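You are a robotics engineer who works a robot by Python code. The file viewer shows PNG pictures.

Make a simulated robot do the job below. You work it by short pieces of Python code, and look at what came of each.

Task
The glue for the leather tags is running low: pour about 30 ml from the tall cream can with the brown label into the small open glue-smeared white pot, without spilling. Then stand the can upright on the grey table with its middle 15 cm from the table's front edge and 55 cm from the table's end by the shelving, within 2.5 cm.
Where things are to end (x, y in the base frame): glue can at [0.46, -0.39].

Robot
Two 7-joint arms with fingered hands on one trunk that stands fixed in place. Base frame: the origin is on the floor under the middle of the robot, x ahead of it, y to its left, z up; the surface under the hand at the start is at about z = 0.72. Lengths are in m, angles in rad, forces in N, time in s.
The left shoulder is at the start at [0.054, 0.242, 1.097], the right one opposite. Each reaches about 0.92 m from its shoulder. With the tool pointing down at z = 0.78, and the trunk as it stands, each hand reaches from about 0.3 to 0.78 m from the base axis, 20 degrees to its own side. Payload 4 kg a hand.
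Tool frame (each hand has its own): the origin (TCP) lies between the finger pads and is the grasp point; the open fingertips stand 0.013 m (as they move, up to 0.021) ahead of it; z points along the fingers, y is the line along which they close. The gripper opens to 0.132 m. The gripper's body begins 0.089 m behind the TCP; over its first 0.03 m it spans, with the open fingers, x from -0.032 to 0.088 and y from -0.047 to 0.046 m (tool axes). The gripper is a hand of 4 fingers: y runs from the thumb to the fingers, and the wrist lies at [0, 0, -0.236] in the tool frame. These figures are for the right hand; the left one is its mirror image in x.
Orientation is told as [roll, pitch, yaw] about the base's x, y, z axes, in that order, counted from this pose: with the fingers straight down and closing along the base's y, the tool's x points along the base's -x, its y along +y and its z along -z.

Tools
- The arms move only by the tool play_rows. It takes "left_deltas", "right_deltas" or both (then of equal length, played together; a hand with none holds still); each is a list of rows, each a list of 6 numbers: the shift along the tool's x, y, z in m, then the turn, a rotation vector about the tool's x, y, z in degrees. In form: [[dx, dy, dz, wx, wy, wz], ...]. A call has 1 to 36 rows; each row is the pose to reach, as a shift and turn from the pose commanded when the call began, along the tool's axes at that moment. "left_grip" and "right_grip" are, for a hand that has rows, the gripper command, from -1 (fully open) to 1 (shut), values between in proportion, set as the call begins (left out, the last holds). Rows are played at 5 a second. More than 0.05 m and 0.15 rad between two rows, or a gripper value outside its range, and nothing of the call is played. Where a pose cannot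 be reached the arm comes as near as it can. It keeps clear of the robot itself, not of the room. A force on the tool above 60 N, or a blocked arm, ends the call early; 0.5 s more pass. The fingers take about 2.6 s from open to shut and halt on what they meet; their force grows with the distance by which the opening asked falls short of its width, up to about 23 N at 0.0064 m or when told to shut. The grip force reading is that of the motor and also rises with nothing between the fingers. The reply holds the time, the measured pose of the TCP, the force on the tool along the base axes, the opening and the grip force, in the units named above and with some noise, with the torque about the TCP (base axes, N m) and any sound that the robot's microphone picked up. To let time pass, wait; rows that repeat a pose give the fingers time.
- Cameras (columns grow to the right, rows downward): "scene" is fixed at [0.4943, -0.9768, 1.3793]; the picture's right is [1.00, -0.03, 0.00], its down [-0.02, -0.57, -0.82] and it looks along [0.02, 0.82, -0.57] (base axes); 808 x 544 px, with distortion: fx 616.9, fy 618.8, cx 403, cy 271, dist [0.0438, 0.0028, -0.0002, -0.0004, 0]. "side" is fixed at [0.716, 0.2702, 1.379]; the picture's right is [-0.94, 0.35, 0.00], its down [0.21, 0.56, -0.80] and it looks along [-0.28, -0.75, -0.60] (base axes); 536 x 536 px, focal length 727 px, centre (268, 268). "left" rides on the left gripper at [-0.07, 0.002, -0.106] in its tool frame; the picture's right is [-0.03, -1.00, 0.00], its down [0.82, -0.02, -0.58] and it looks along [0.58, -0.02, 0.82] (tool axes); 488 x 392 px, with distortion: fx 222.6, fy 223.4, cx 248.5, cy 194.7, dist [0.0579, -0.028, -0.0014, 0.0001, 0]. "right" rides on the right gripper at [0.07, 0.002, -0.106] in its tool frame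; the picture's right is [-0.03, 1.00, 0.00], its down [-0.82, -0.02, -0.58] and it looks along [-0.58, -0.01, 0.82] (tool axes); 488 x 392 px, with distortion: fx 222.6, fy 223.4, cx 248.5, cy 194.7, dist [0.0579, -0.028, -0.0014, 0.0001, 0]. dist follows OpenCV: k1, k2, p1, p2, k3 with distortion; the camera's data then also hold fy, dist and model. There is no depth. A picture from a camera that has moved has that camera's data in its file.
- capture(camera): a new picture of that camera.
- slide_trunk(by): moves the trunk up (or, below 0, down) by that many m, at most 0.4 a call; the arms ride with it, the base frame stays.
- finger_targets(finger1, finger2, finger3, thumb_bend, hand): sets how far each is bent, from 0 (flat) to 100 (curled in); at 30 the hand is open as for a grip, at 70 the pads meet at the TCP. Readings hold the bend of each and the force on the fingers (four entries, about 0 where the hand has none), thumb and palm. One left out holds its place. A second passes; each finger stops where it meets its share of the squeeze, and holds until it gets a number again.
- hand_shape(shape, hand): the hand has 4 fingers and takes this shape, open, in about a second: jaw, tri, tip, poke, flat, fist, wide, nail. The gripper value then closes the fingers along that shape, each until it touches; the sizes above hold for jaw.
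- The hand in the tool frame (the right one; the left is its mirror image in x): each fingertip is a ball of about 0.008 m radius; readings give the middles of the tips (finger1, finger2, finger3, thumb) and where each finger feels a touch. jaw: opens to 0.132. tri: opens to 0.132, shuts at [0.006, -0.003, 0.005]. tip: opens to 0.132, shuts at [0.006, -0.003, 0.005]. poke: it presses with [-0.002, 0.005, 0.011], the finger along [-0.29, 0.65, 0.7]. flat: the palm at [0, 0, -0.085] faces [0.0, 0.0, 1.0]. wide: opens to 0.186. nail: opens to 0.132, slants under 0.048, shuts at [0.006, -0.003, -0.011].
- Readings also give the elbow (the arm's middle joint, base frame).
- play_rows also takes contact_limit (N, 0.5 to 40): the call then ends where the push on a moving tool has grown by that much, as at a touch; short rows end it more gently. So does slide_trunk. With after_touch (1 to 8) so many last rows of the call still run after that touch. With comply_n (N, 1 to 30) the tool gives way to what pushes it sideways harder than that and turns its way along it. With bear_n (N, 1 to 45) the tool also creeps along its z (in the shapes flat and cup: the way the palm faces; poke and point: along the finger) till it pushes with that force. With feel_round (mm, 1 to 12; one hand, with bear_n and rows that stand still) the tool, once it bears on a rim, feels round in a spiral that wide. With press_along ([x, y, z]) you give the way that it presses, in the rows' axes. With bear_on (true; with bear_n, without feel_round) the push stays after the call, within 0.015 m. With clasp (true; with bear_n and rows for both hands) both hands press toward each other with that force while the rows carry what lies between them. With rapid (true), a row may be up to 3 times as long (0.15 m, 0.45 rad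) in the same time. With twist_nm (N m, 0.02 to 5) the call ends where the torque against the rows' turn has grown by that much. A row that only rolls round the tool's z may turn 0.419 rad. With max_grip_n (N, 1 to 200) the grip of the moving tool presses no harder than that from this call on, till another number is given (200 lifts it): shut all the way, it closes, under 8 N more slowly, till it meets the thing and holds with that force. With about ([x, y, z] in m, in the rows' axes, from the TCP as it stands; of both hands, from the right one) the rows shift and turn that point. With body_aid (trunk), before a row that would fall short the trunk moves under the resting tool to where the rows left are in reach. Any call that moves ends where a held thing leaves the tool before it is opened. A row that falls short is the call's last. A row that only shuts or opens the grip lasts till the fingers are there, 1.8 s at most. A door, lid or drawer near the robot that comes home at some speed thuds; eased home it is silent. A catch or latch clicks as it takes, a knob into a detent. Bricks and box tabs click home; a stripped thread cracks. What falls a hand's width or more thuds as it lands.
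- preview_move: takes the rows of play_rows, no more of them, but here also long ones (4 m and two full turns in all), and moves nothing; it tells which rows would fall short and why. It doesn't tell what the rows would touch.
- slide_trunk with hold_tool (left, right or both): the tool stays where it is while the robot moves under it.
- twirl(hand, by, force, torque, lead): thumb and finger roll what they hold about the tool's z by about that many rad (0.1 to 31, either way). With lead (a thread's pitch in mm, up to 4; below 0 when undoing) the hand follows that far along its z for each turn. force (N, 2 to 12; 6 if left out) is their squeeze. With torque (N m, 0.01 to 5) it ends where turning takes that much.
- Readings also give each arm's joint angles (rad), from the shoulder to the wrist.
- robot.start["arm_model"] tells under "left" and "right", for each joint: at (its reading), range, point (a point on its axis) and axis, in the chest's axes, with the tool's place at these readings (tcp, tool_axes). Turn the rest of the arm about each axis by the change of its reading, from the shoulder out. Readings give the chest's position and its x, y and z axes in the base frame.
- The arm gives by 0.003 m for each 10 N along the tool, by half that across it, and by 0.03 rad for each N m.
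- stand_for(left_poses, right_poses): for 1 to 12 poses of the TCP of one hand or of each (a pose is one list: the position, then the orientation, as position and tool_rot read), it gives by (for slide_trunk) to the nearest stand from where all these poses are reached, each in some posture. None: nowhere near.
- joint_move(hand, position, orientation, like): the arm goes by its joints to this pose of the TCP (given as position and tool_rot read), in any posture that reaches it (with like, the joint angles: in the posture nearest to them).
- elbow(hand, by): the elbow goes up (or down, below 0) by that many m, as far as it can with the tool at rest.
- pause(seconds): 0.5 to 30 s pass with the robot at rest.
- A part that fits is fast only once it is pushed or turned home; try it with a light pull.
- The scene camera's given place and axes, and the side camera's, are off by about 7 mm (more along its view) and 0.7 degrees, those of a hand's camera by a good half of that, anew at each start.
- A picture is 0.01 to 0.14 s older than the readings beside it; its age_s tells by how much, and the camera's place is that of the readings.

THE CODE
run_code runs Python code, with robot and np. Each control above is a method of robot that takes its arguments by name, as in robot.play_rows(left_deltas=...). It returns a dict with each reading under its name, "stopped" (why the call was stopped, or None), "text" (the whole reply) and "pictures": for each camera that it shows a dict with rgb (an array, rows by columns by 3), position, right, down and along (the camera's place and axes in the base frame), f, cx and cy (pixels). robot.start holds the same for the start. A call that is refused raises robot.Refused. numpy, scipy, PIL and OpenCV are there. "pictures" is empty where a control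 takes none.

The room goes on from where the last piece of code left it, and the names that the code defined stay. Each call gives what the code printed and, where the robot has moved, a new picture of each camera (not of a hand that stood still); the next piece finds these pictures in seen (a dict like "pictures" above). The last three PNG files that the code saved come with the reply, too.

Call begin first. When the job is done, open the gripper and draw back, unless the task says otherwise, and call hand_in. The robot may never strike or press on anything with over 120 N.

Request:
begin()

```text
The code runs in /workdir/runs/start0.
time: 0.0
left_position: [0.4675, -0.0376, 1.0999]
left_tool_rot: [0.0, -0.001, 0.0]
left_ft_force: [-0.8, 0.3, 0.3]
left_ft_torque: [0.02, -0.04, -0.01]
left_finger_gap: 0.132
left_gripper_force: 0.0
left_shape: jaw
left_bend: [30.0, 30.0, 30.0, 30.0]
left_finger forces: [0.0, 0.0, 0.0, 0.0, 0.1, 0.0]
left_fingertips: [[-0.0187, 0.0733, 0.0057], [0.0183, 0.074, 0.0054], [0.018, -0.0741, 0.0043], [-0.0175, -0.0741, 0.0048]]
left_joint angles: [1.936, 0.073, -1.18, 1.414, -1.388, 2.007, -0.145]
left_elbow: [0.3962, 0.2402, 1.1896]
right_position: [0.3577, -0.5213, 1.0024]
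right_tool_rot: [-0.002, 0.0, 0.002]
right_ft_force: [0.0, -0.2, 0.5]
right_ft_torque: [0.0, 0.0, -0.03]
right_finger_gap: 0.1318
right_gripper_force: 0.1
right_shape: jaw
right_bend: [30.0, 30.0, 30.0, 30.0]
right_finger forces: [0.1, 0.0, 0.0, 0.1, 0.0, 0.1]
right_fingertips: [[0.0188, 0.0736, 0.0062], [-0.0183, 0.0745, 0.0047], [-0.0184, -0.0742, 0.0051], [0.0182, -0.0739, 0.0048]]
right_joint angles: [0.419, 2.098, -0.316, 1.923, -1.084, 1.415, 1.723]
right_elbow: [0.0354, -0.5528, 1.2662]
trunk travel left (down, up): [-0.325, 0.43]
chest position: [0.0329, 0.0065, 1.1022]
chest axes: [[0.9915, -0.0007, -0.13], [-0.0002, 1.0, -0.0067], [0.13, 0.0067, 0.9915]]
at 0 s; pictures: scene, right, left, side
```

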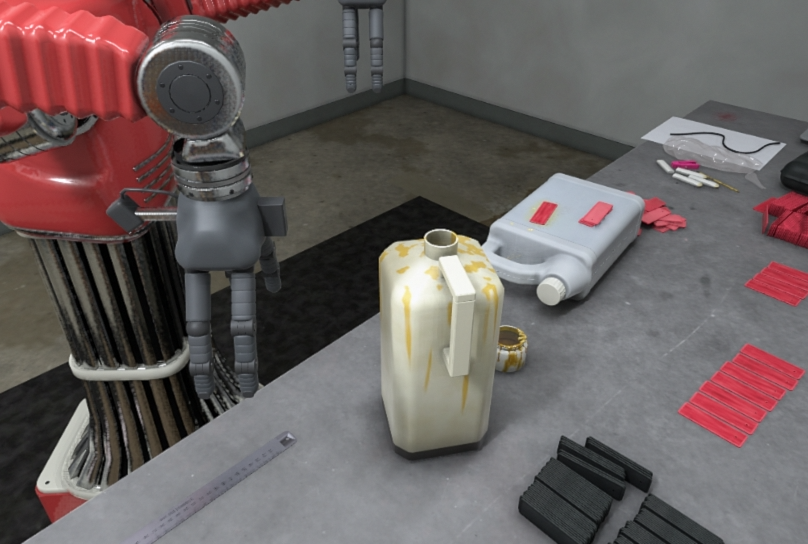

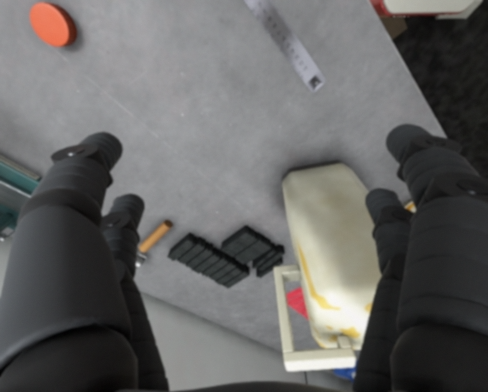

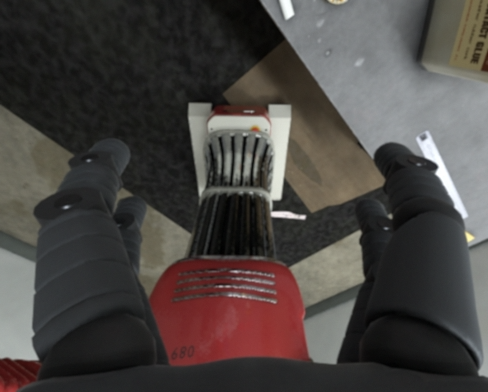

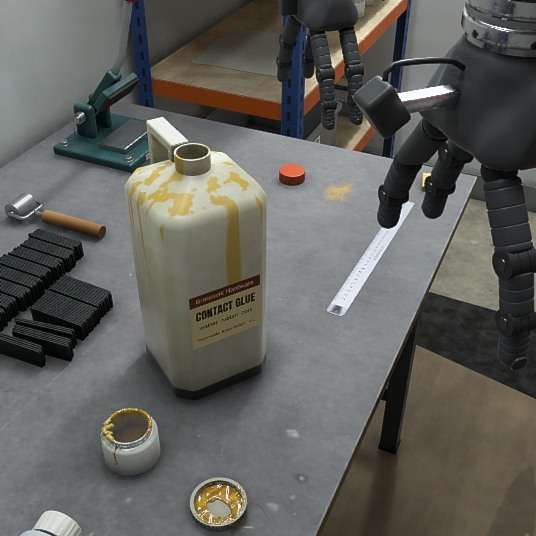

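```python
import numpy as np, cv2, json
from PIL import Image
print(robot.start.keys())
for k,v in robot.start['pictures'].items():
    print(k,{a:(b if a!='rgb' else b.shape) for a,b in v.items()})
print(robot.start['arm_model'])
P0=robot.start['pictures']
def crop(pic,box,s,name,grid=True):
    im=pic['rgb'] if isinstance(pic,dict) else pic
    x0,y0,x1,y1=box
    c=cv2.resize(np.ascontiguousarray(im[y0:y1,x0:x1]),None,fx=s,fy=s,interpolation=cv2.INTER_CUBIC)
    if grid:
        st=10 if (x1-x0)<160 else 20 if (x1-x0)<330 else 50
        for x in range((x0//st+1)*st,x1,st):
            X=int((x-x0+0.5)*s)
            cv2.line(c,(X,0),(X,8),(255,255,0),1); cv2.putText(c,str(x),(X-12,20),cv2.FONT_HERSHEY_SIMPLEX,0.38,(255,255,0),1)
        for y in range((y0//st+1)*st,y1,st):
            Y=int((y-y0+0.5)*s)
            cv2.line(c,(0,Y),(8,Y),(255,255,0),1); cv2.putText(c,str(y),(10,Y+4),cv2.FONT_HERSHEY_SIMPLEX,0.38,(255,255,0),1)
    Image.fromarray(c).save(name)
crop(P0['scene'],(350,200,570,480),4,'a.png')
crop(P0['side'],(80,100,300,536),3,'b.png')
crop(P0['right'],(240,130,430,392),4,'c.png')
```

```text
dict_keys(['stopped', 'text', 'time', 'left_position', 'left_tool_rot', 'left_ft_force', 'left_ft_torque', 'left_finger_gap', 'left_gripper_force', 'left_shape', 'left_bend', 'left_finger forces', 'left_fingertips', 'left_joint angles', 'left_elbow', 'right_position', 'right_tool_rot', 'right_ft_force', 'right_ft_torque', 'right_finger_gap', 'right_gripper_force', 'right_shape', 'right_bend', 'right_finger forces', 'right_fingertips', 'right_joint angles', 'right_elbow', 'trunk travel left (down, up)', 'chest position', 'chest axes', 'pictures', 'arm_model'])
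scene {'position': array([ 0.4943, -0.9768,  1.3793]), 'right': array([ 0.9996, -0.0288,  0.    ]), 'down': array([-0.0165, -0.5716, -0.8203]), 'along': array([ 0.0236,  0.82  , -0.5719]), 'f': 616.9, 'cx': 403.0, 'cy': 271.0, 'fy': 618.8, 'dist': array([ 0.0438,  0.0028, -0.0002, -0.0004,  0.    ]), 'model': 'radial', 'age_s': 0.033, 'rgb': (544, 808, 3)}
right {'position': array([ 0.2876, -0.5204,  1.1091]), 'right': array([ 0.0236,  0.9997, -0.0016]), 'down': array([ 0.8157, -0.0183,  0.5781]), 'along': array([ 0.5779, -0.015 , -0.8159]), 'f': 222.6, 'cx': 248.5, 'cy': 194.7, 'fy': 223.4, 'dist': array([ 0.0579, -0.028 , -0.0014,  0.0001,  0.    ]), 'model': 'radial', 'age_s': 0.033, 'rgb': (392, 488, 3)}
left {'position': array([ 0.5375, -0.0368,  1.2038]), 'right': array([ 2.650e-02, -9.997e-01,  9.000e-04]), 'down': array([-0.8173, -0.0211,  0.5759]), 'along': array([-0.5757, -0.0159, -0.8175]), 'f': 222.6, 'cx': 248.5, 'cy': 194.7, 'fy': 223.4, 'dist': array([ 0.0579, -0.028 , -0.0014,  0.0001,  0.    ]), 'model': 'radial', 'age_s': 0.041, 'rgb': (392, 488, 3)}
side {'position': array([0.716 , 0.2702, 1.379 ]), 'right': array([-0.9369,  0.3495,  0.    ]), 'down': array([ 0.2094,  0.5614, -0.8006]), 'along': array([-0.2798, -0.7502, -0.5991]), 'f': 726.6, 'cx': 268.0, 'cy': 268.0, 'age_s': 0.055, 'rgb': (536, 536, 3)}
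{'left': {'at': [1.93487, 0.074, -1.18072, 1.41441, -1.38806, 2.00661, -0.14434], 'range': [[-1.15192, 2.96706], [-0.40143, 2.56563], [-2.56563, 2.56563], [0.03491, 2.51327], [-2.86234, 2.86234], [-2.00713, 2.00713], [-3.00197, 3.00197]], 'point': [[0.0211, 0.1631, -0.0016], [0.0211, 0.235, -0.0011], [0.1199, 0.2427, 0.0365], [0.3485, 0.2321, 0.1359], [0.3851, 0.1445, 0.1892], [0.4019, -0.0557, 0.2834], [0.4091, -0.055, 0.2289]], 'axis': [[0.0009, -1.0, -0.0067], [-0.3553, -0.0065, 0.9347], [-0.9321, -0.0724, -0.3548], [0.3552, -0.3732, -0.857], [-0.0757, 0.9023, -0.4243], [0.9808, 0.1442, 0.1316], [-0.1311, -0.0127, 0.9913]], 'slides': [False, False, False, False, False, False, False], 'tcp': [0.4329, -0.0527, 0.0491], 'tool_axes': [[-0.9914, -0.0003, -0.1311], [-0.002, 0.9999, 0.0126], [0.1311, 0.0127, -0.9913]]}, 'right': {'at': [0.41923, 2.09789, -0.31625, 1.92265, -1.08472, 1.41529, 1.72247], 'range': [[-1.15192, 2.96706], [-0.40143, 2.56563], [-2.56563, 2.56563], [0.03491, 2.51327], [-2.86234, 2.86234], [-2.00713, 2.00713], [-3.00197, 3.00197]], 'point': [[0.0214, -0.1778, -0.0039], [0.0215, -0.2497, -0.0043], [-0.0001, -0.3418, 0.0438], [-0.0204, -0.5613, 0.1605], [0.0873, -0.5722, 0.1724], [0.3066, -0.5384, 0.1667], [0.3138, -0.5378, 0.1122]], 'axis': [[0.0009, -1.0, -0.0067], [-0.9138, 0.0019, -0.4062], [-0.2036, -0.8675, 0.4539], [-0.0499, 0.4722, 0.8801], [0.988, 0.1521, -0.0255], [-0.1523, 0.9883, -0.008], [0.1293, 0.0119, -0.9915]], 'slides': [False, False, False, False, False, False, False], 'tcp': [0.3372, -0.5356, -0.0676], 'tool_axes': [[-0.9916, -0.001, -0.1293], [-0.0025, 0.9999, 0.0117], [0.1293, 0.0119, -0.9915]]}}
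at 0 s; pictures: a.png, b.png, c.png
```

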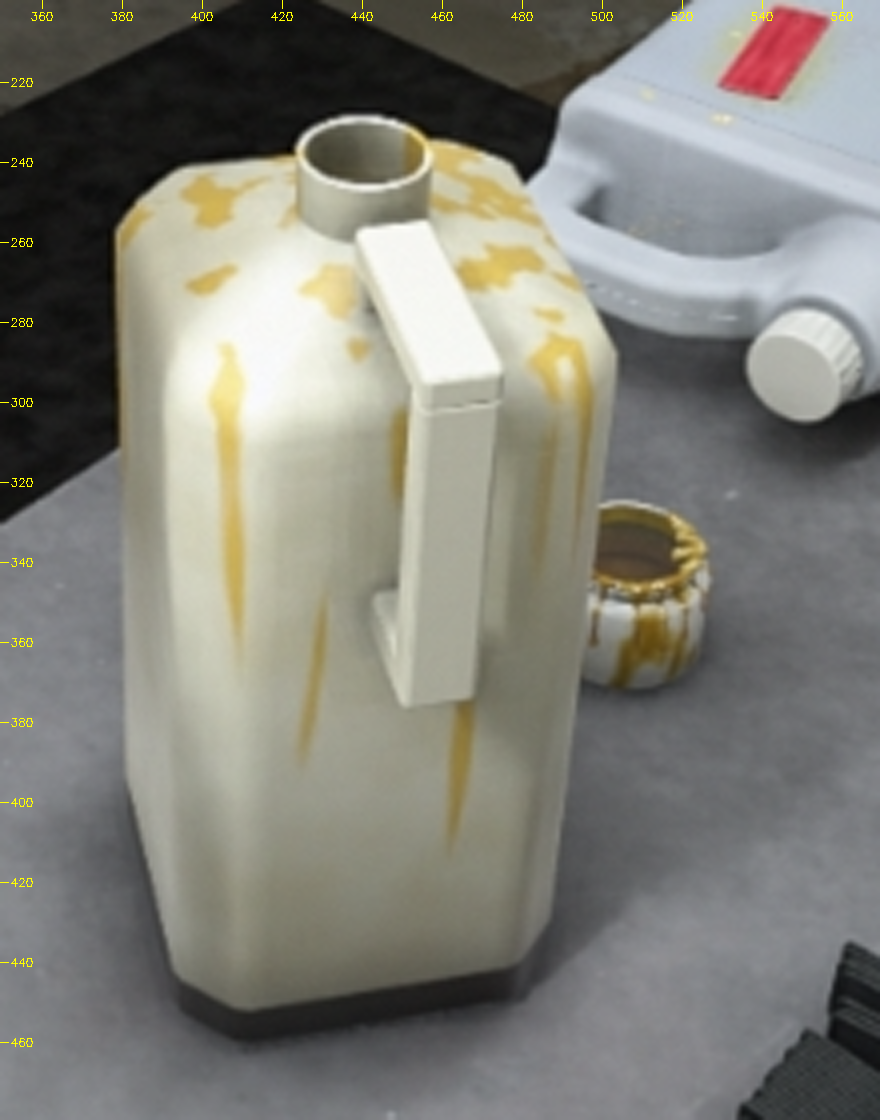

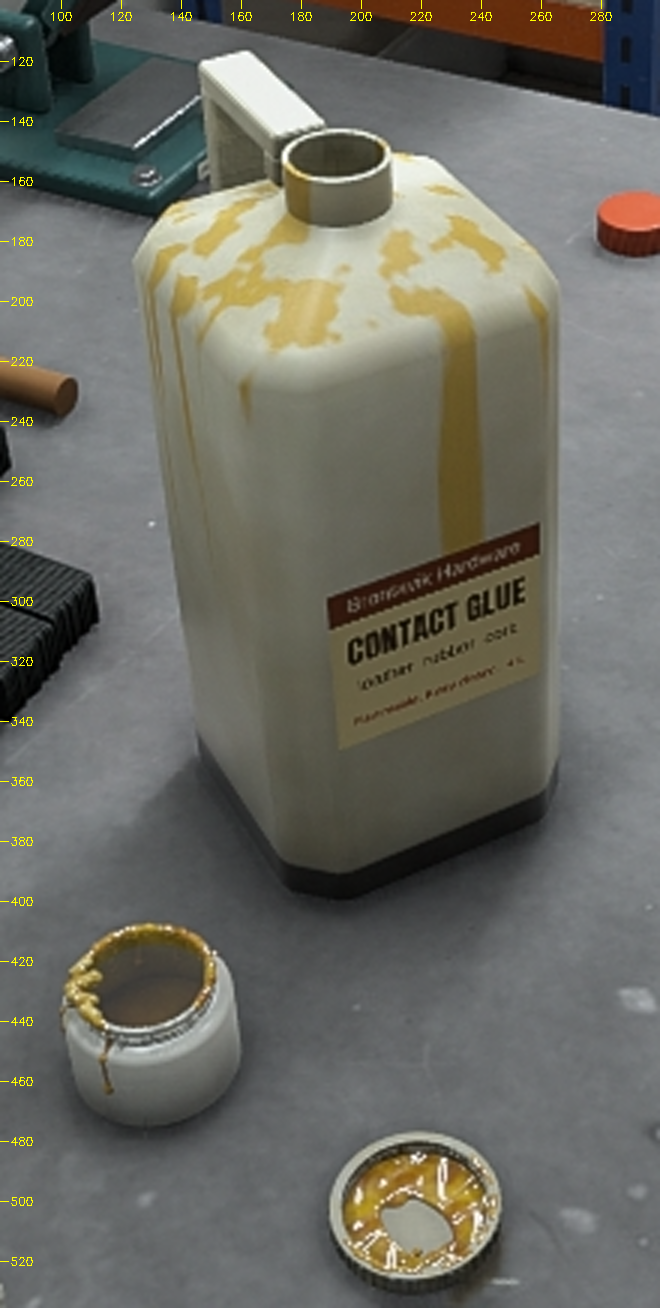

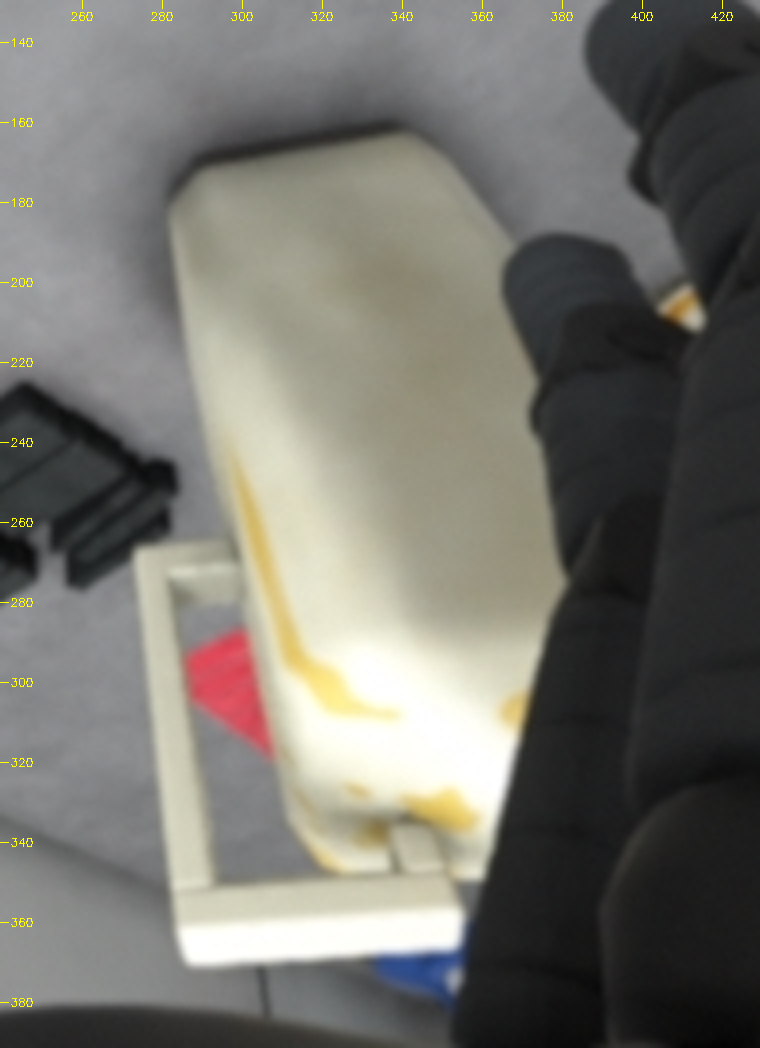

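```python
from scipy.spatial.transform import Rotation as Rot
from scipy.optimize import least_squares
np.set_printoptions(precision=4,suppress=True)
def KD(p):
    K=np.array([[p['f'],0,p['cx']],[0,p.get('fy',p['f']),p['cy']],[0,0,1.]])
    D=np.array(p.get('dist',np.zeros(5)),float)
    return K,D
def Rc(p): return np.array([p['right'],p['down'],p['along']])
def ray(p,uv):
    K,D=KD(p)
    n=cv2.undistortPointsIter(np.array([[uv]],float),K,D,None,None,(3,50,1e-9))[0,0]
    d=Rc(p).T@np.array([n[0],n[1],1]); return np.array(p['position']),d/np.linalg.norm(d)
def proj(p,X):
    K,D=KD(p); X=np.atleast_2d(X).astype(float)
    Xc=(X-p['position'])@Rc(p).T
    return cv2.projectPoints(Xc,np.zeros(3),np.zeros(3),K,D)[0][:,0]
def onz(p,uv,z):
    o,d=ray(p,uv); return o+d*(z-o[2])/d[2]
def tri(*obs):
    A=np.zeros((3,3));b=np.zeros(3)
    for p,uv in obs:
        o,d=ray(p,uv);M=np.eye(3)-np.outer(d,d);A+=M;b+=M@o
    X=np.linalg.solve(A,b)
    return X,[np.round(proj(p,X)[0]-uv,1) for p,uv in obs]
S,Sd,Rr,L=P0['scene'],P0['side'],P0['right'],P0['left']
print('spout',tri((S,(440.7,237.5)),(Sd,(192,151.3))))
print('pot',tri((S,(507,335.5)),(Sd,(127,426))))
print('handle top outer +x',tri((S,(474.5,292)),(Sd,(146,120))))
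print('handle top outer -x',tri((S,(454,295.5)),(Sd,(162,116.5)),(Rr,(284,361))))
print('handle top inner -x',tri((S,(438.5,257)),(Sd,(187,140)),(Rr,(355,357))))
print('handle bot outer -x',tri((S,(451.5,376)),(Rr,(273,266.5))))
print('ruler hole',tri((S,(287,440)),(Sd,(337,309)),(Rr,(315,82))))
print('red cap',tri((Sd,(292,170)),(Rr,(50,24))))
for z in (0.72,):
  for uv in [(394,452),(410,459.5),(480,449.5),(488,437),(381,400)]: print('S',uv,onz(S,uv,z))
  for uv in [(146,353),(175,397),(195,399),(261,372),(266,361)]: print('Sd',uv,onz(Sd,uv,z))
  for uv in [(281,179),(289,167),(340,159.5)]: print('R',uv,onz(Rr,uv,z))
  print('lid',onz(Sd,(218,505),0.725))
  for uv in [(25,544),(380,313),(712,100)]: print('edge S',uv,onz(S,uv,z))
  for uv in [(320,535),(476,176),(150,106)]: print('edge Sd',uv,onz(Sd,uv,z))
```

```text
spout (array([ 0.5521, -0.3985,  1.0202]), [array([-0.4, -0. ]), array([-0.4,  0. ])])
pot (array([ 0.6726, -0.277 ,  0.7705]), [array([1.4, 0. ]), array([ 2. , -0.3])])
handle top outer +x (array([ 0.5786, -0.4956,  1.0173]), [array([0.4, 0.1]), array([ 0.4, -0.1])])
handle top outer -x (array([ 0.5592, -0.4941,  1.0169]), [array([ 1. , -3.7]), array([1.3, 1.7]), array([-3.3, -1.3])])
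handle top inner -x (array([ 0.5483, -0.4261,  1.0173]), [array([ 0.1, -3.6]), array([1.3, 1.8]), array([-4.1, -1.2])])
handle bot outer -x (array([ 0.5614, -0.4921,  0.9027]), [array([ 0.4, -0.9]), array([-0.5, -0.6])])
ruler hole (array([ 0.3535, -0.4229,  0.7248]), [array([-1.7, -1.3]), array([0.8, 1.1]), array([-2. ,  2.2])])
red cap (array([ 0.2767, -0.777 ,  0.7452]), [array([1.7, 0.7]), array([-1. ,  2.6])])
S (394, 452) [ 0.4978 -0.4453  0.72  ]
S (410, 459.5) [ 0.5183 -0.4577  0.72  ]
S (480, 449.5) [ 0.6112 -0.4443  0.72  ]
S (488, 437) [ 0.6247 -0.4241  0.72  ]
S (381, 400) [ 0.4806 -0.3535  0.72  ]
Sd (146, 353) [ 0.6228 -0.4368  0.72  ]
Sd (175, 397) [ 0.6069 -0.3479  0.72  ]
Sd (195, 399) [ 0.5849 -0.3362  0.72  ]
Sd (261, 372) [ 0.4937 -0.3514  0.72  ]
Sd (266, 361) [ 0.4808 -0.3679  0.72  ]
R (281, 179) [ 0.5257 -0.4605  0.72  ]
R (289, 167) [ 0.4986 -0.4465  0.72  ]
R (340, 159.5) [ 0.4853 -0.3511  0.72  ]
lid [ 0.6042 -0.1792  0.725 ]
edge S (25, 544) [ 0.0803 -0.5555  0.72  ]
edge S (380, 313) [ 0.4788 -0.155   0.72  ]
edge S (712, 100) [1.4822 0.8428 0.72  ]
edge Sd (320, 535) [ 0.5169 -0.1126  0.72  ]
edge Sd (476, 176) [-0.0447 -0.6847  0.72  ]
edge Sd (150, 106) [ 0.4429 -1.1903  0.72  ]
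at 0 s; pictures: none, as the robot has not moved
```

```python
R0=np.diag([-1.,1,-1])
def rot2R(r): return Rot.from_euler('xyz',r).as_matrix()@R0
def R2rot(R): return Rot.from_matrix(R@R0.T).as_euler('xyz')
last=robot.start
cmd={h:(np.array(last[h+'_position']),rot2R(last[h+'_tool_rot'])) for h in ('left','right')}
def meas(h,r=None):
    r=r or last
    return np.array(r[h+'_position']),rot2R(r[h+'_tool_rot'])
def sync(h): cmd[h]=meas(h)
def rows_from(h,poses):
    p0,Rm=cmd[h]
    return [list(map(float,np.r_[Rm.T@(p-p0),np.degrees(Rot.from_matrix(Rm.T@R).as_rotvec())])) for p,R in poses]
def interp(a,b,step=0.02,astep=0.08,ease=True,nmin=1):
    (p0,Ra),(p1,Rb)=a,b
    rv=Rot.from_matrix(Ra.T@Rb).as_rotvec()
    n=int(max(nmin,np.ceil(max(np.linalg.norm(p1-p0)/step,np.linalg.norm(rv)/astep)*(1.57 if ease else 1))))
    out=[]
    for i in range(1,n+1):
        s=i/n
        if ease: s=0.5-0.5*np.cos(np.pi*s)
        out.append((p0+(p1-p0)*s,Ra@Rot.from_rotvec(rv*s).as_matrix()))
    return out
def show(h,r=None):
    r=r or last
    print(h,'t',r['time'],'stop',r['stopped'])
    for k in ('position','tool_rot','ft_force','ft_torque','finger_gap','gripper_force','bend','finger forces','joint angles','elbow'):
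        if h+'_'+k in r: print('  ',k,r[h+'_'+k],end=';')
    print()
def play(h,poses,grip=None,**kw):
    global last
    for i in range(0,len(poses),36):
        ch=poses[i:i+36]
        a={h+'_deltas':rows_from(h,ch)}
        if grip is not None and i==0: a[h+'_grip']=grip
        last=robot.play_rows(**a,**kw)
        if last['stopped']:
            print('STOPPED',last['stopped']); sync(h); return last
        cmd[h]=ch[-1]
    return last
def goto(h,p=None,R=None,step=0.03,astep=0.1,ease=True,grip=None,**kw):
    p=cmd[h][0] if p is None else np.array(p,float); R=cmd[h][1] if R is None else R
    return play(h,interp(cmd[h],(p,R),step,astep,ease),grip,**kw)
def prev(h,poses):
    r=robot.preview_move(**{h+'_deltas':rows_from(h,poses)}); return r['text']
Rz=lambda d:Rot.from_euler('z',d,degrees=True).as_matrix()
Ry=lambda d:Rot.from_euler('y',d,degrees=True).as_matrix()
Rx=lambda d:Rot.from_euler('x',d,degrees=True).as_matrix()
for y in (90,-90):
    print(y,prev('right',[(np.array([0.33,-0.53,1.02]),Rz(y)@R0)]))
# horizontal grasp frames: z forward at yaw, x up (cam on top) or x down
def Rh(yaw,up=1,pitch=0):
    z=np.array([np.cos(np.radians(yaw))*np.cos(np.radians(pitch)),np.sin(np.radians(yaw))*np.cos(np.radians(pitch)),-np.sin(np.radians(pitch))])
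    x=np.array([0,0,up*1.]); x-=z*(x@z); x/=np.linalg.norm(x)
    return np.c_[x,np.cross(z,x),z]
for up in (1,-1):
    print(up,prev('right',[(np.array([0.42,-0.42,0.85]),Rh(10,up)),(np.array([0.55,-0.398,0.84]),Rh(10,up))]))
```

```text
90 every row is in reach
right fingertips at the last pose, as now bent (base frame): [[0.257, -0.55, 1.012], [0.257, -0.514, 1.012], [0.405, -0.514, 1.012], [0.405, -0.55, 1.012]]
-90 every row is in reach
right fingertips at the last pose, as now bent (base frame): [[0.405, -0.514, 1.012], [0.405, -0.55, 1.012], [0.257, -0.55, 1.012], [0.257, -0.514, 1.012]]
1 every row is in reach
right fingertips at the last pose, as now bent (base frame): [[0.568, -0.472, 0.855], [0.568, -0.472, 0.819], [0.543, -0.326, 0.819], [0.543, -0.326, 0.855]]
-1 every row is in reach
right fingertips at the last pose, as now bent (base frame): [[0.543, -0.326, 0.819], [0.543, -0.326, 0.855], [0.568, -0.472, 0.855], [0.568, -0.472, 0.819]]
at 0 s; pictures: scene, side
```

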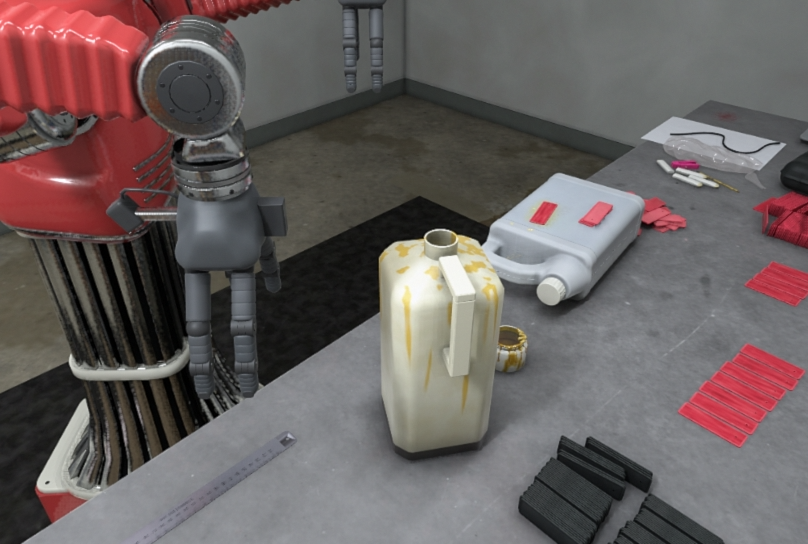

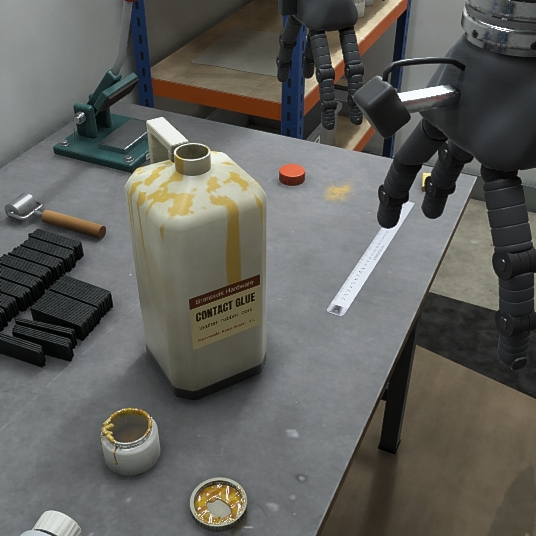

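```python
goto('right',[0.31,-0.55,1.0],Rz(90)@R0); show('right')
pics={}
pics['jaw']=(robot.capture(camera='scene')['pictures']['scene'],last)
last=robot.hand_shape(shape='wide',hand='right'); show('right'); print(last['right_fingertips'])
pics['wide']=(robot.capture(camera='scene')['pictures']['scene'],last)
for g in (-0.6,-0.35):
    play('right',[cmd['right']]*4,grip=g); show('right'); print(last['right_fingertips'])
    pics[g]=(robot.capture(camera='scene')['pictures']['scene'],last)
def rect(pic,pose,x=0.018,s=2000):
    p,R=pose
    ys=np.arange(-0.13,0.13,1/s); zs=np.arange(-0.17,0.04,1/s)
    Y,Z=np.meshgrid(ys,zs)
    X=p+np.stack([np.full(Y.size,x),Y.ravel(),Z.ravel()],1)@R.T
    uv=proj(pic,X).reshape(*Y.shape,2).astype(np.float32)
    im=cv2.remap(pic['rgb'],uv[...,0],uv[...,1],cv2.INTER_CUBIC)
    im=np.clip(im.astype(float)*1.6,0,255).astype(np.uint8)
    for y in np.arange(-0.12,0.121,0.02):
        for z in np.arange(-0.16,0.03,0.02):
            cv2.circle(im,(int((y+0.13)*s),int((z+0.17)*s)),1 if abs(y)+abs(z)>1e-6 else 4,(255,255,0),-1)
    return im
ims=[rect(v[0],meas('right',v[1])) for v in pics.values()]
Image.fromarray(np.vstack([np.hstack(ims[:2]),np.hstack(ims[2:])])).save('a.png')
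```

```text
right t 5.9 stop None
   position [0.312, -0.5532, 0.9981];   tool_rot [-0.003, 0.002, 1.564];   ft_force [-0.2, 1.0, 0.2];   ft_torque [-0.01, 0.01, 0.0];   finger_gap 0.1318;   gripper_force 0.0;   bend [30.0, 30.0, 30.0, 30.0];   finger forces [0.0, 0.0, 0.0, 0.0, 0.0, 0.0];   joint angles [0.822, 2.028, -0.613, 1.967, -1.196, 1.552, 0.119];   elbow [-0.0179, -0.5713, 1.2232];
right t 6.8 stop None
   position [0.3119, -0.5531, 0.9984];   tool_rot [-0.003, 0.002, 1.564];   ft_force [-0.2, -0.5, -0.6];   ft_torque [-0.01, 0.02, 0.0];   finger_gap 0.1851;   gripper_force 0.1;   bend [3.0, 3.0, 3.0, 0.0];   finger forces [0.0, 0.1, 0.0, 0.1, 0.0, 0.0];   joint angles [0.822, 2.03, -0.613, 1.967, -1.196, 1.552, 0.119];   elbow [-0.0179, -0.5713, 1.2232];
[[0.0188, 0.1007, -0.0124], [-0.0183, 0.1003, -0.012], [-0.0181, -0.1009, -0.0115], [0.018, -0.1009, -0.0142]]
right t 8.9 stop None
   position [0.3118, -0.5531, 0.9983];   tool_rot [-0.003, 0.002, 1.564];   ft_force [0.3, 0.5, 0.0];   ft_torque [-0.01, 0.01, -0.01];   finger_gap 0.1489;   gripper_force 0.0;   bend [23.0, 23.0, 23.0, 19.0];   finger forces [0.1, 0.0, 0.1, 0.1, 0.0, 0.0];   joint angles [0.822, 2.03, -0.613, 1.967, -1.196, 1.552, 0.119];   elbow [-0.0179, -0.5713, 1.2232];
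[[0.0181, 0.0819, 0.0009], [-0.0185, 0.0821, 0.0004], [-0.018, -0.0821, 0.0005], [0.0181, -0.0825, -0.0002]]
right t 10.7 stop None
   position [0.3118, -0.5531, 0.9983];   tool_rot [-0.003, 0.002, 1.564];   ft_force [0.3, 0.7, 0.1];   ft_torque [-0.01, -0.02, 0.01];   finger_gap 0.1251;   gripper_force 0.0;   bend [32.0, 32.0, 32.0, 33.0];   finger forces [0.0, 0.0, 0.0, 0.1, 0.0, 0.1];   joint angles [0.822, 2.03, -0.613, 1.967, -1.196, 1.552, 0.119];   elbow [-0.0179, -0.5713, 1.2232];
[[0.0182, 0.0694, 0.0058], [-0.0182, 0.0702, 0.0053], [-0.0178, -0.0701, 0.0056], [0.0167, -0.0704, 0.0053]]
at 11 s; pictures: scene, right, side, a.png
```

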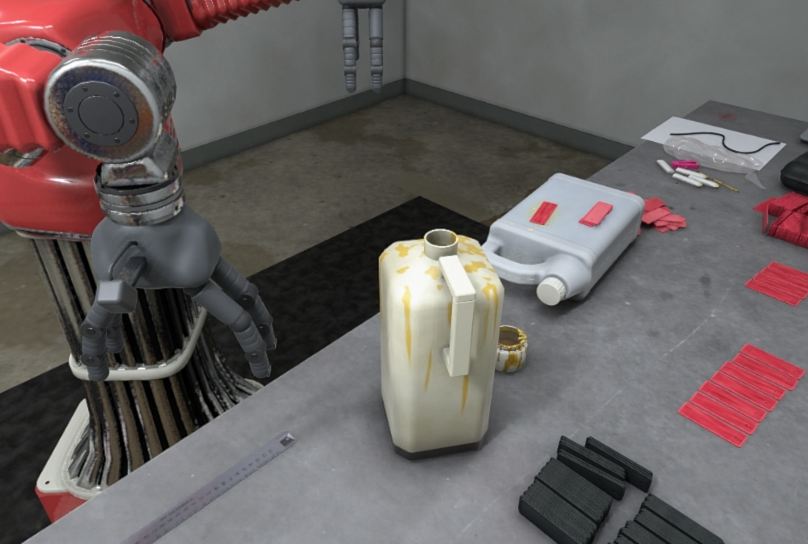

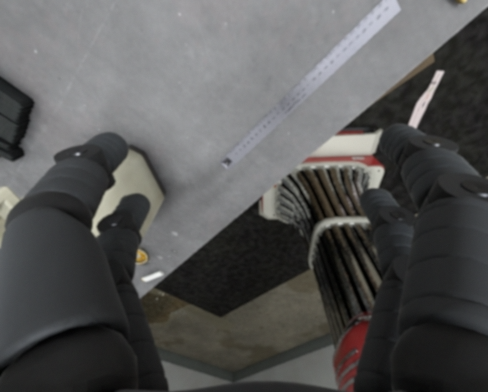

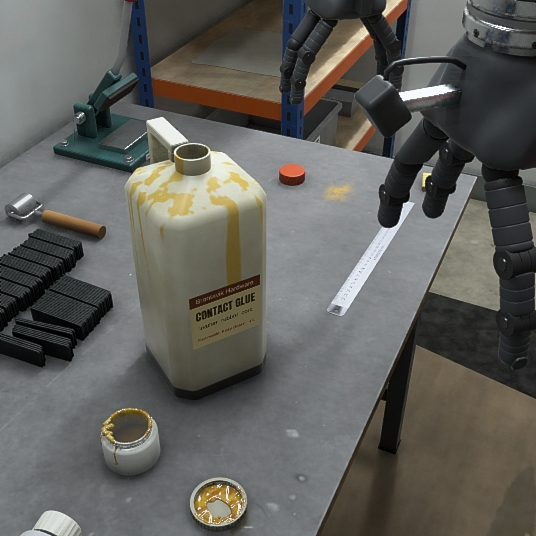

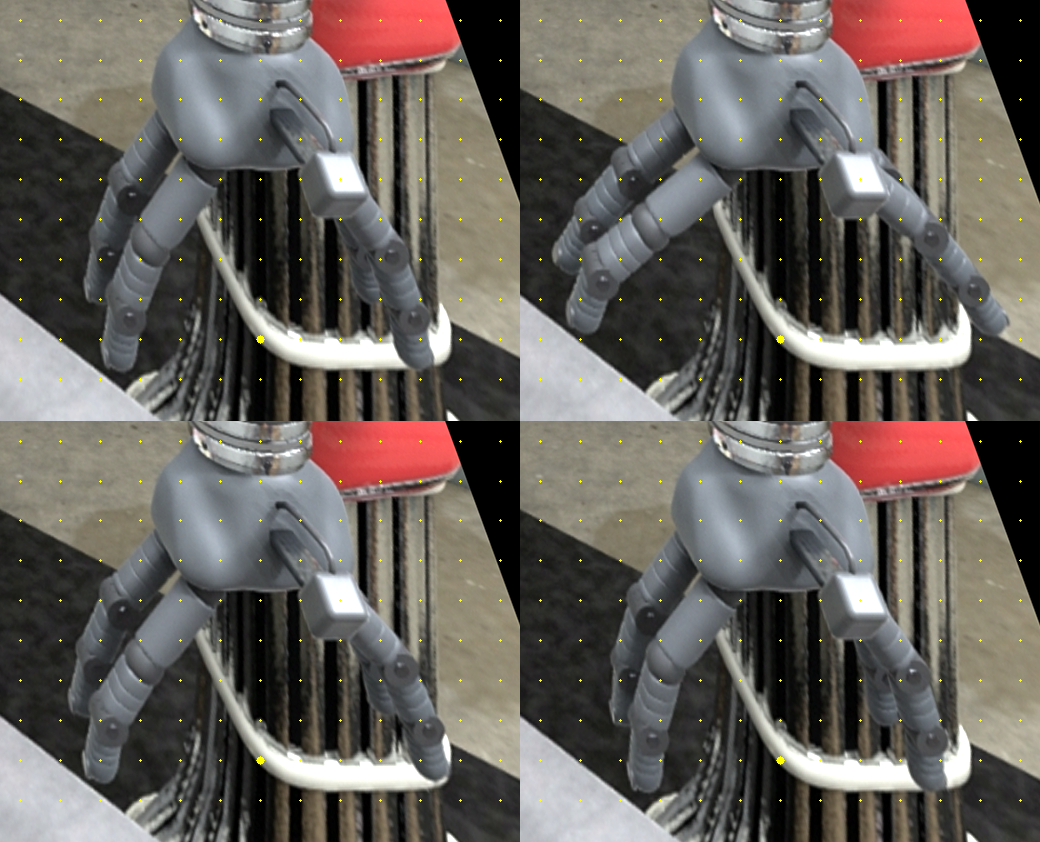

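```python
play('right',[cmd['right']]*3,grip=-0.6)
goto('right',[0.32,-0.54,1.08],Rz(90)@R0)
SP=np.array([0.552,-0.3985,1.020])
views=[]
ims=[]
for al in (32,22,14,5):
    p=np.array([0.552,-0.3985-(1.065+0.106-1.02)*np.tan(np.radians(al))+0.07,1.065])
    goto('right',p+[0,0,0.0],Rz(90)@R0)
    last=robot.pause(seconds=0.5)
    pc=robot.capture(camera='right')['pictures']['right']; views.append(pc)
    u,v=proj(pc,SP)[0]; u=int(u);v=int(v)
    c=cv2.resize(np.ascontiguousarray(pc['rgb'][v-40:v+40,u-40:u+40]),None,fx=6,fy=6,interpolation=cv2.INTER_CUBIC)
    ims.append(c); show('right')
Image.fromarray(np.vstack([np.hstack(ims[:2]),np.hstack(ims[2:])])).save('a.png')
Image.fromarray(np.vstack([np.hstack([v['rgb'] for v in views[:2]]),np.hstack([v['rgb'] for v in views[2:]])])).save('b.png')
```

```text
right t 17.5 stop None
   position [0.5537, -0.424, 1.0629];   tool_rot [-0.002, 0.0, 1.567];   ft_force [-0.6, -0.8, -0.6];   ft_torque [-0.05, 0.03, 0.0];   finger_gap 0.1479;   gripper_force 0.0;   bend [22.0, 22.0, 22.0, 19.0];   finger forces [0.0, 0.0, 0.0, 0.0, 0.0, 0.1];   joint angles [-0.469, 2.388, 0.501, 1.353, -0.873, 1.48, 0.195];   elbow [0.2289, -0.4735, 1.3015];
right t 18.8 stop None
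   position [0.5542, -0.3909, 1.0615];   tool_rot [-0.002, 0.0, 1.567];   ft_force [-0.2, -0.4, 0.1];   ft_torque [-0.02, 0.04, 0.02];   finger_gap 0.1479;   gripper_force 0.0;   bend [22.0, 22.0, 22.0, 19.0];   finger forces [0.1, 0.0, 0.1, 0.0, 0.0, 0.0];   joint angles [-0.497, 2.389, 0.592, 1.403, -0.904, 1.489, 0.293];   elbow [0.2308, -0.4721, 1.3031];
right t 20.1 stop None
   position [0.5524, -0.3678, 1.0625];   tool_rot [-0.002, 0.0, 1.567];   ft_force [0.2, 0.0, -0.2];   ft_torque [0.0, -0.01, -0.01];   finger_gap 0.1479;   gripper_force 0.1;   bend [22.0, 22.0, 22.0, 19.0];   finger forces [0.1, 0.0, 0.0, 0.1, 0.1, 0.1];   joint angles [-0.511, 2.402, 0.637, 1.436, -0.909, 1.487, 0.353];   elbow [0.237, -0.4678, 1.3008];
right t 21.4 stop None
   position [0.5529, -0.3449, 1.0629];   tool_rot [-0.002, 0.0, 1.569];   ft_force [0.1, -0.2, 0.8];   ft_torque [-0.01, -0.01, 0.01];   finger_gap 0.1479;   gripper_force 0.0;   bend [22.0, 22.0, 22.0, 19.0];   finger forces [0.1, 0.0, 0.0, 0.0, 0.1, 0.0];   joint angles [-0.56, 2.396, 0.738, 1.459, -0.949, 1.511, 0.431];   elbow [0.2459, -0.4662, 1.2941];
at 21 s; pictures: scene, right, side, a.png, b.png
```

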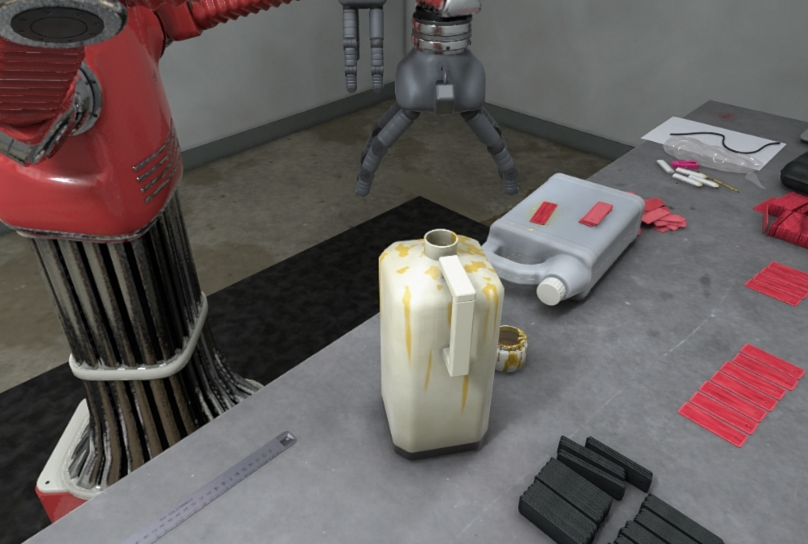

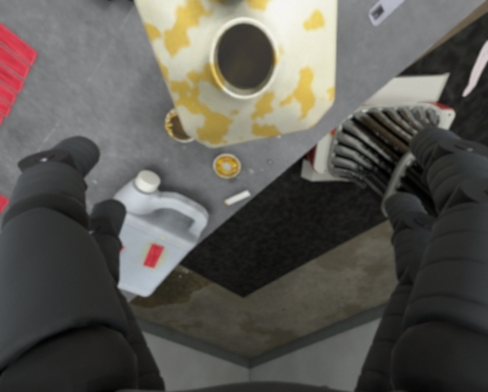

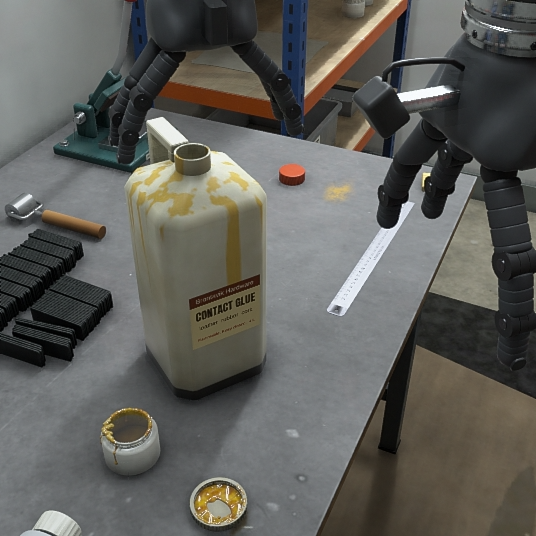

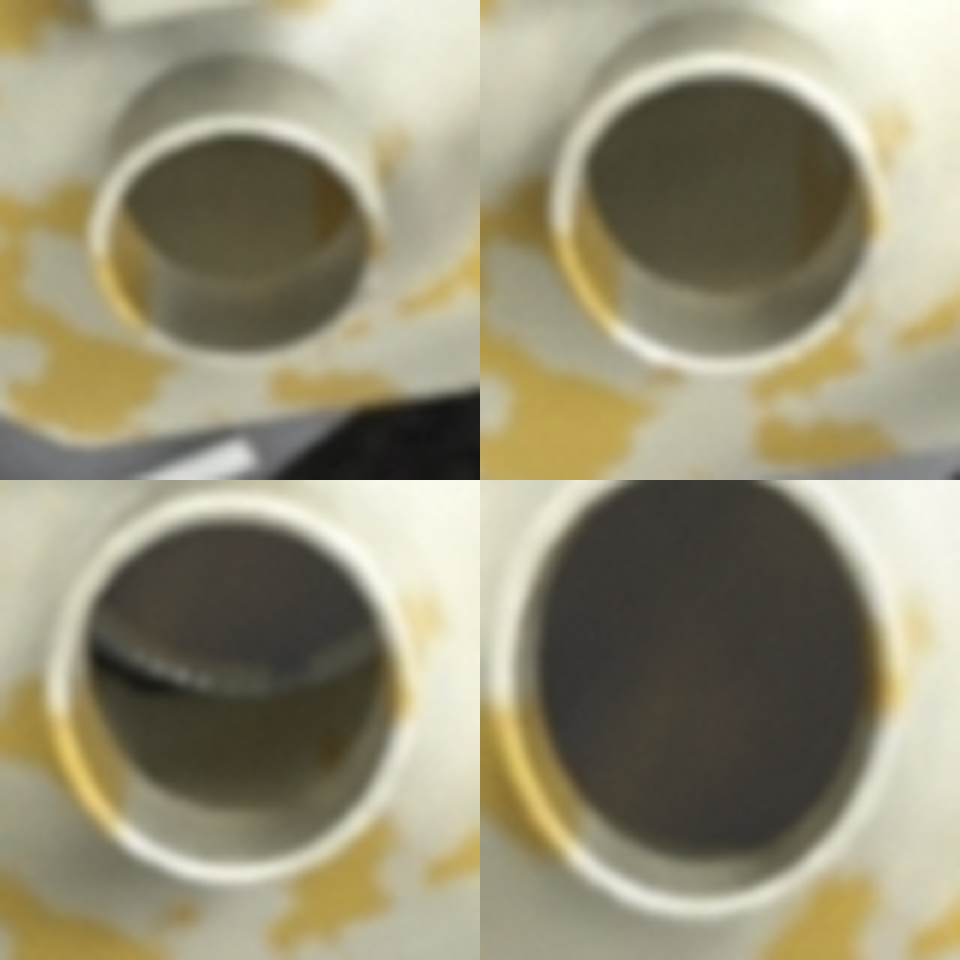

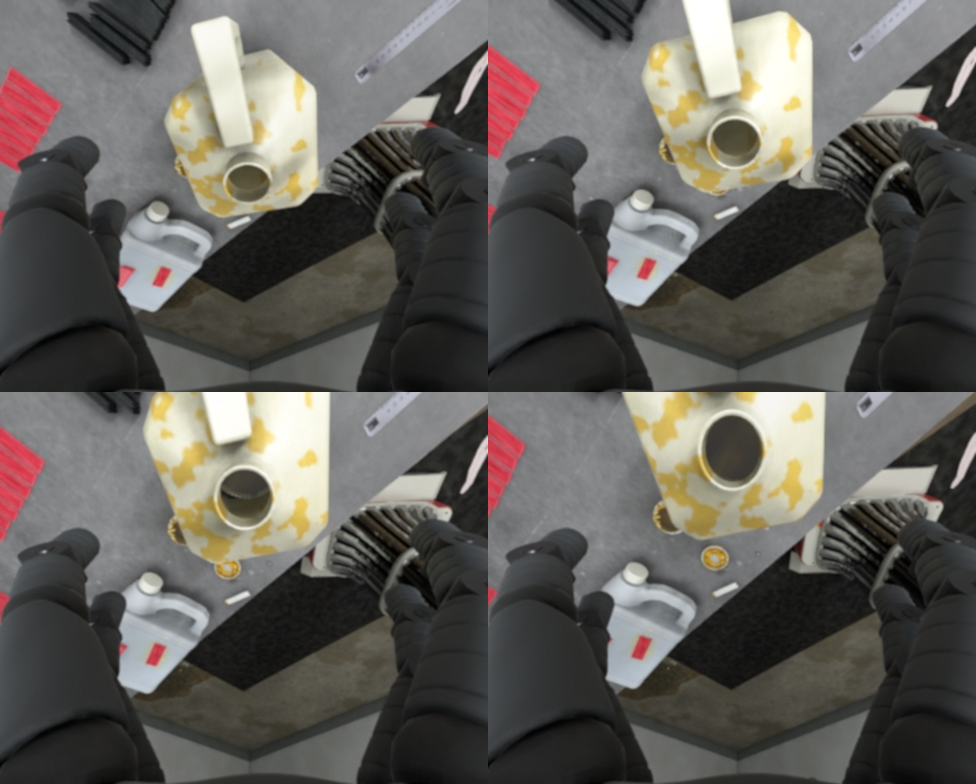

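```python
pc=views[2]; u,v=proj(pc,SP)[0]; u=int(u);v=int(v)
pts=[(u-40+x/6-0.5,v-40+y/6-0.5) for x,y in [(95,150),(160,195),(245,215),(320,203),(380,165)]]
# spout centres in hand views
sc=[]
for pcx,(x,y) in zip(views,[(237,237),(718-480,212),(232,688-480),(698-480,660-480)]):
    uu,vv=proj(pcx,SP)[0]; sc.append((pcx,(int(uu)-40+x/6-0.5,int(vv)-40+y/6-0.5)))
print(tri(*sc))
for z in (0.76,0.78,0.8,0.82,0.84):
    P=np.array([onz(pc,q,z) for q in pts]); 
    f=least_squares(lambda c:np.hypot(P[:,0]-c[0],P[:,1]-c[1])-c[2],[0.55,-0.4,0.05]); print(z,f.x)
crop(views[0],(150,0,340,230),5,'a.png')
crop(views[1],(140,0,340,210),5,'b.png')
crop(views[3],(120,0,350,210),4,'c.png')
```

```text
(array([ 0.5534, -0.4045,  1.0264]), [array([-0.3, -0.3]), array([-0.5,  1. ]), array([-0.7, -0.8]), array([1.8, 0.1])])
0.76 [ 0.5542 -0.3991  0.0615]
0.78 [ 0.5539 -0.4011  0.0585]
0.8 [ 0.5537 -0.403   0.0555]
0.82 [ 0.5534 -0.4049  0.0525]
0.84 [ 0.5532 -0.4069  0.0495]
at 21 s; pictures: a.png, b.png, c.png
```

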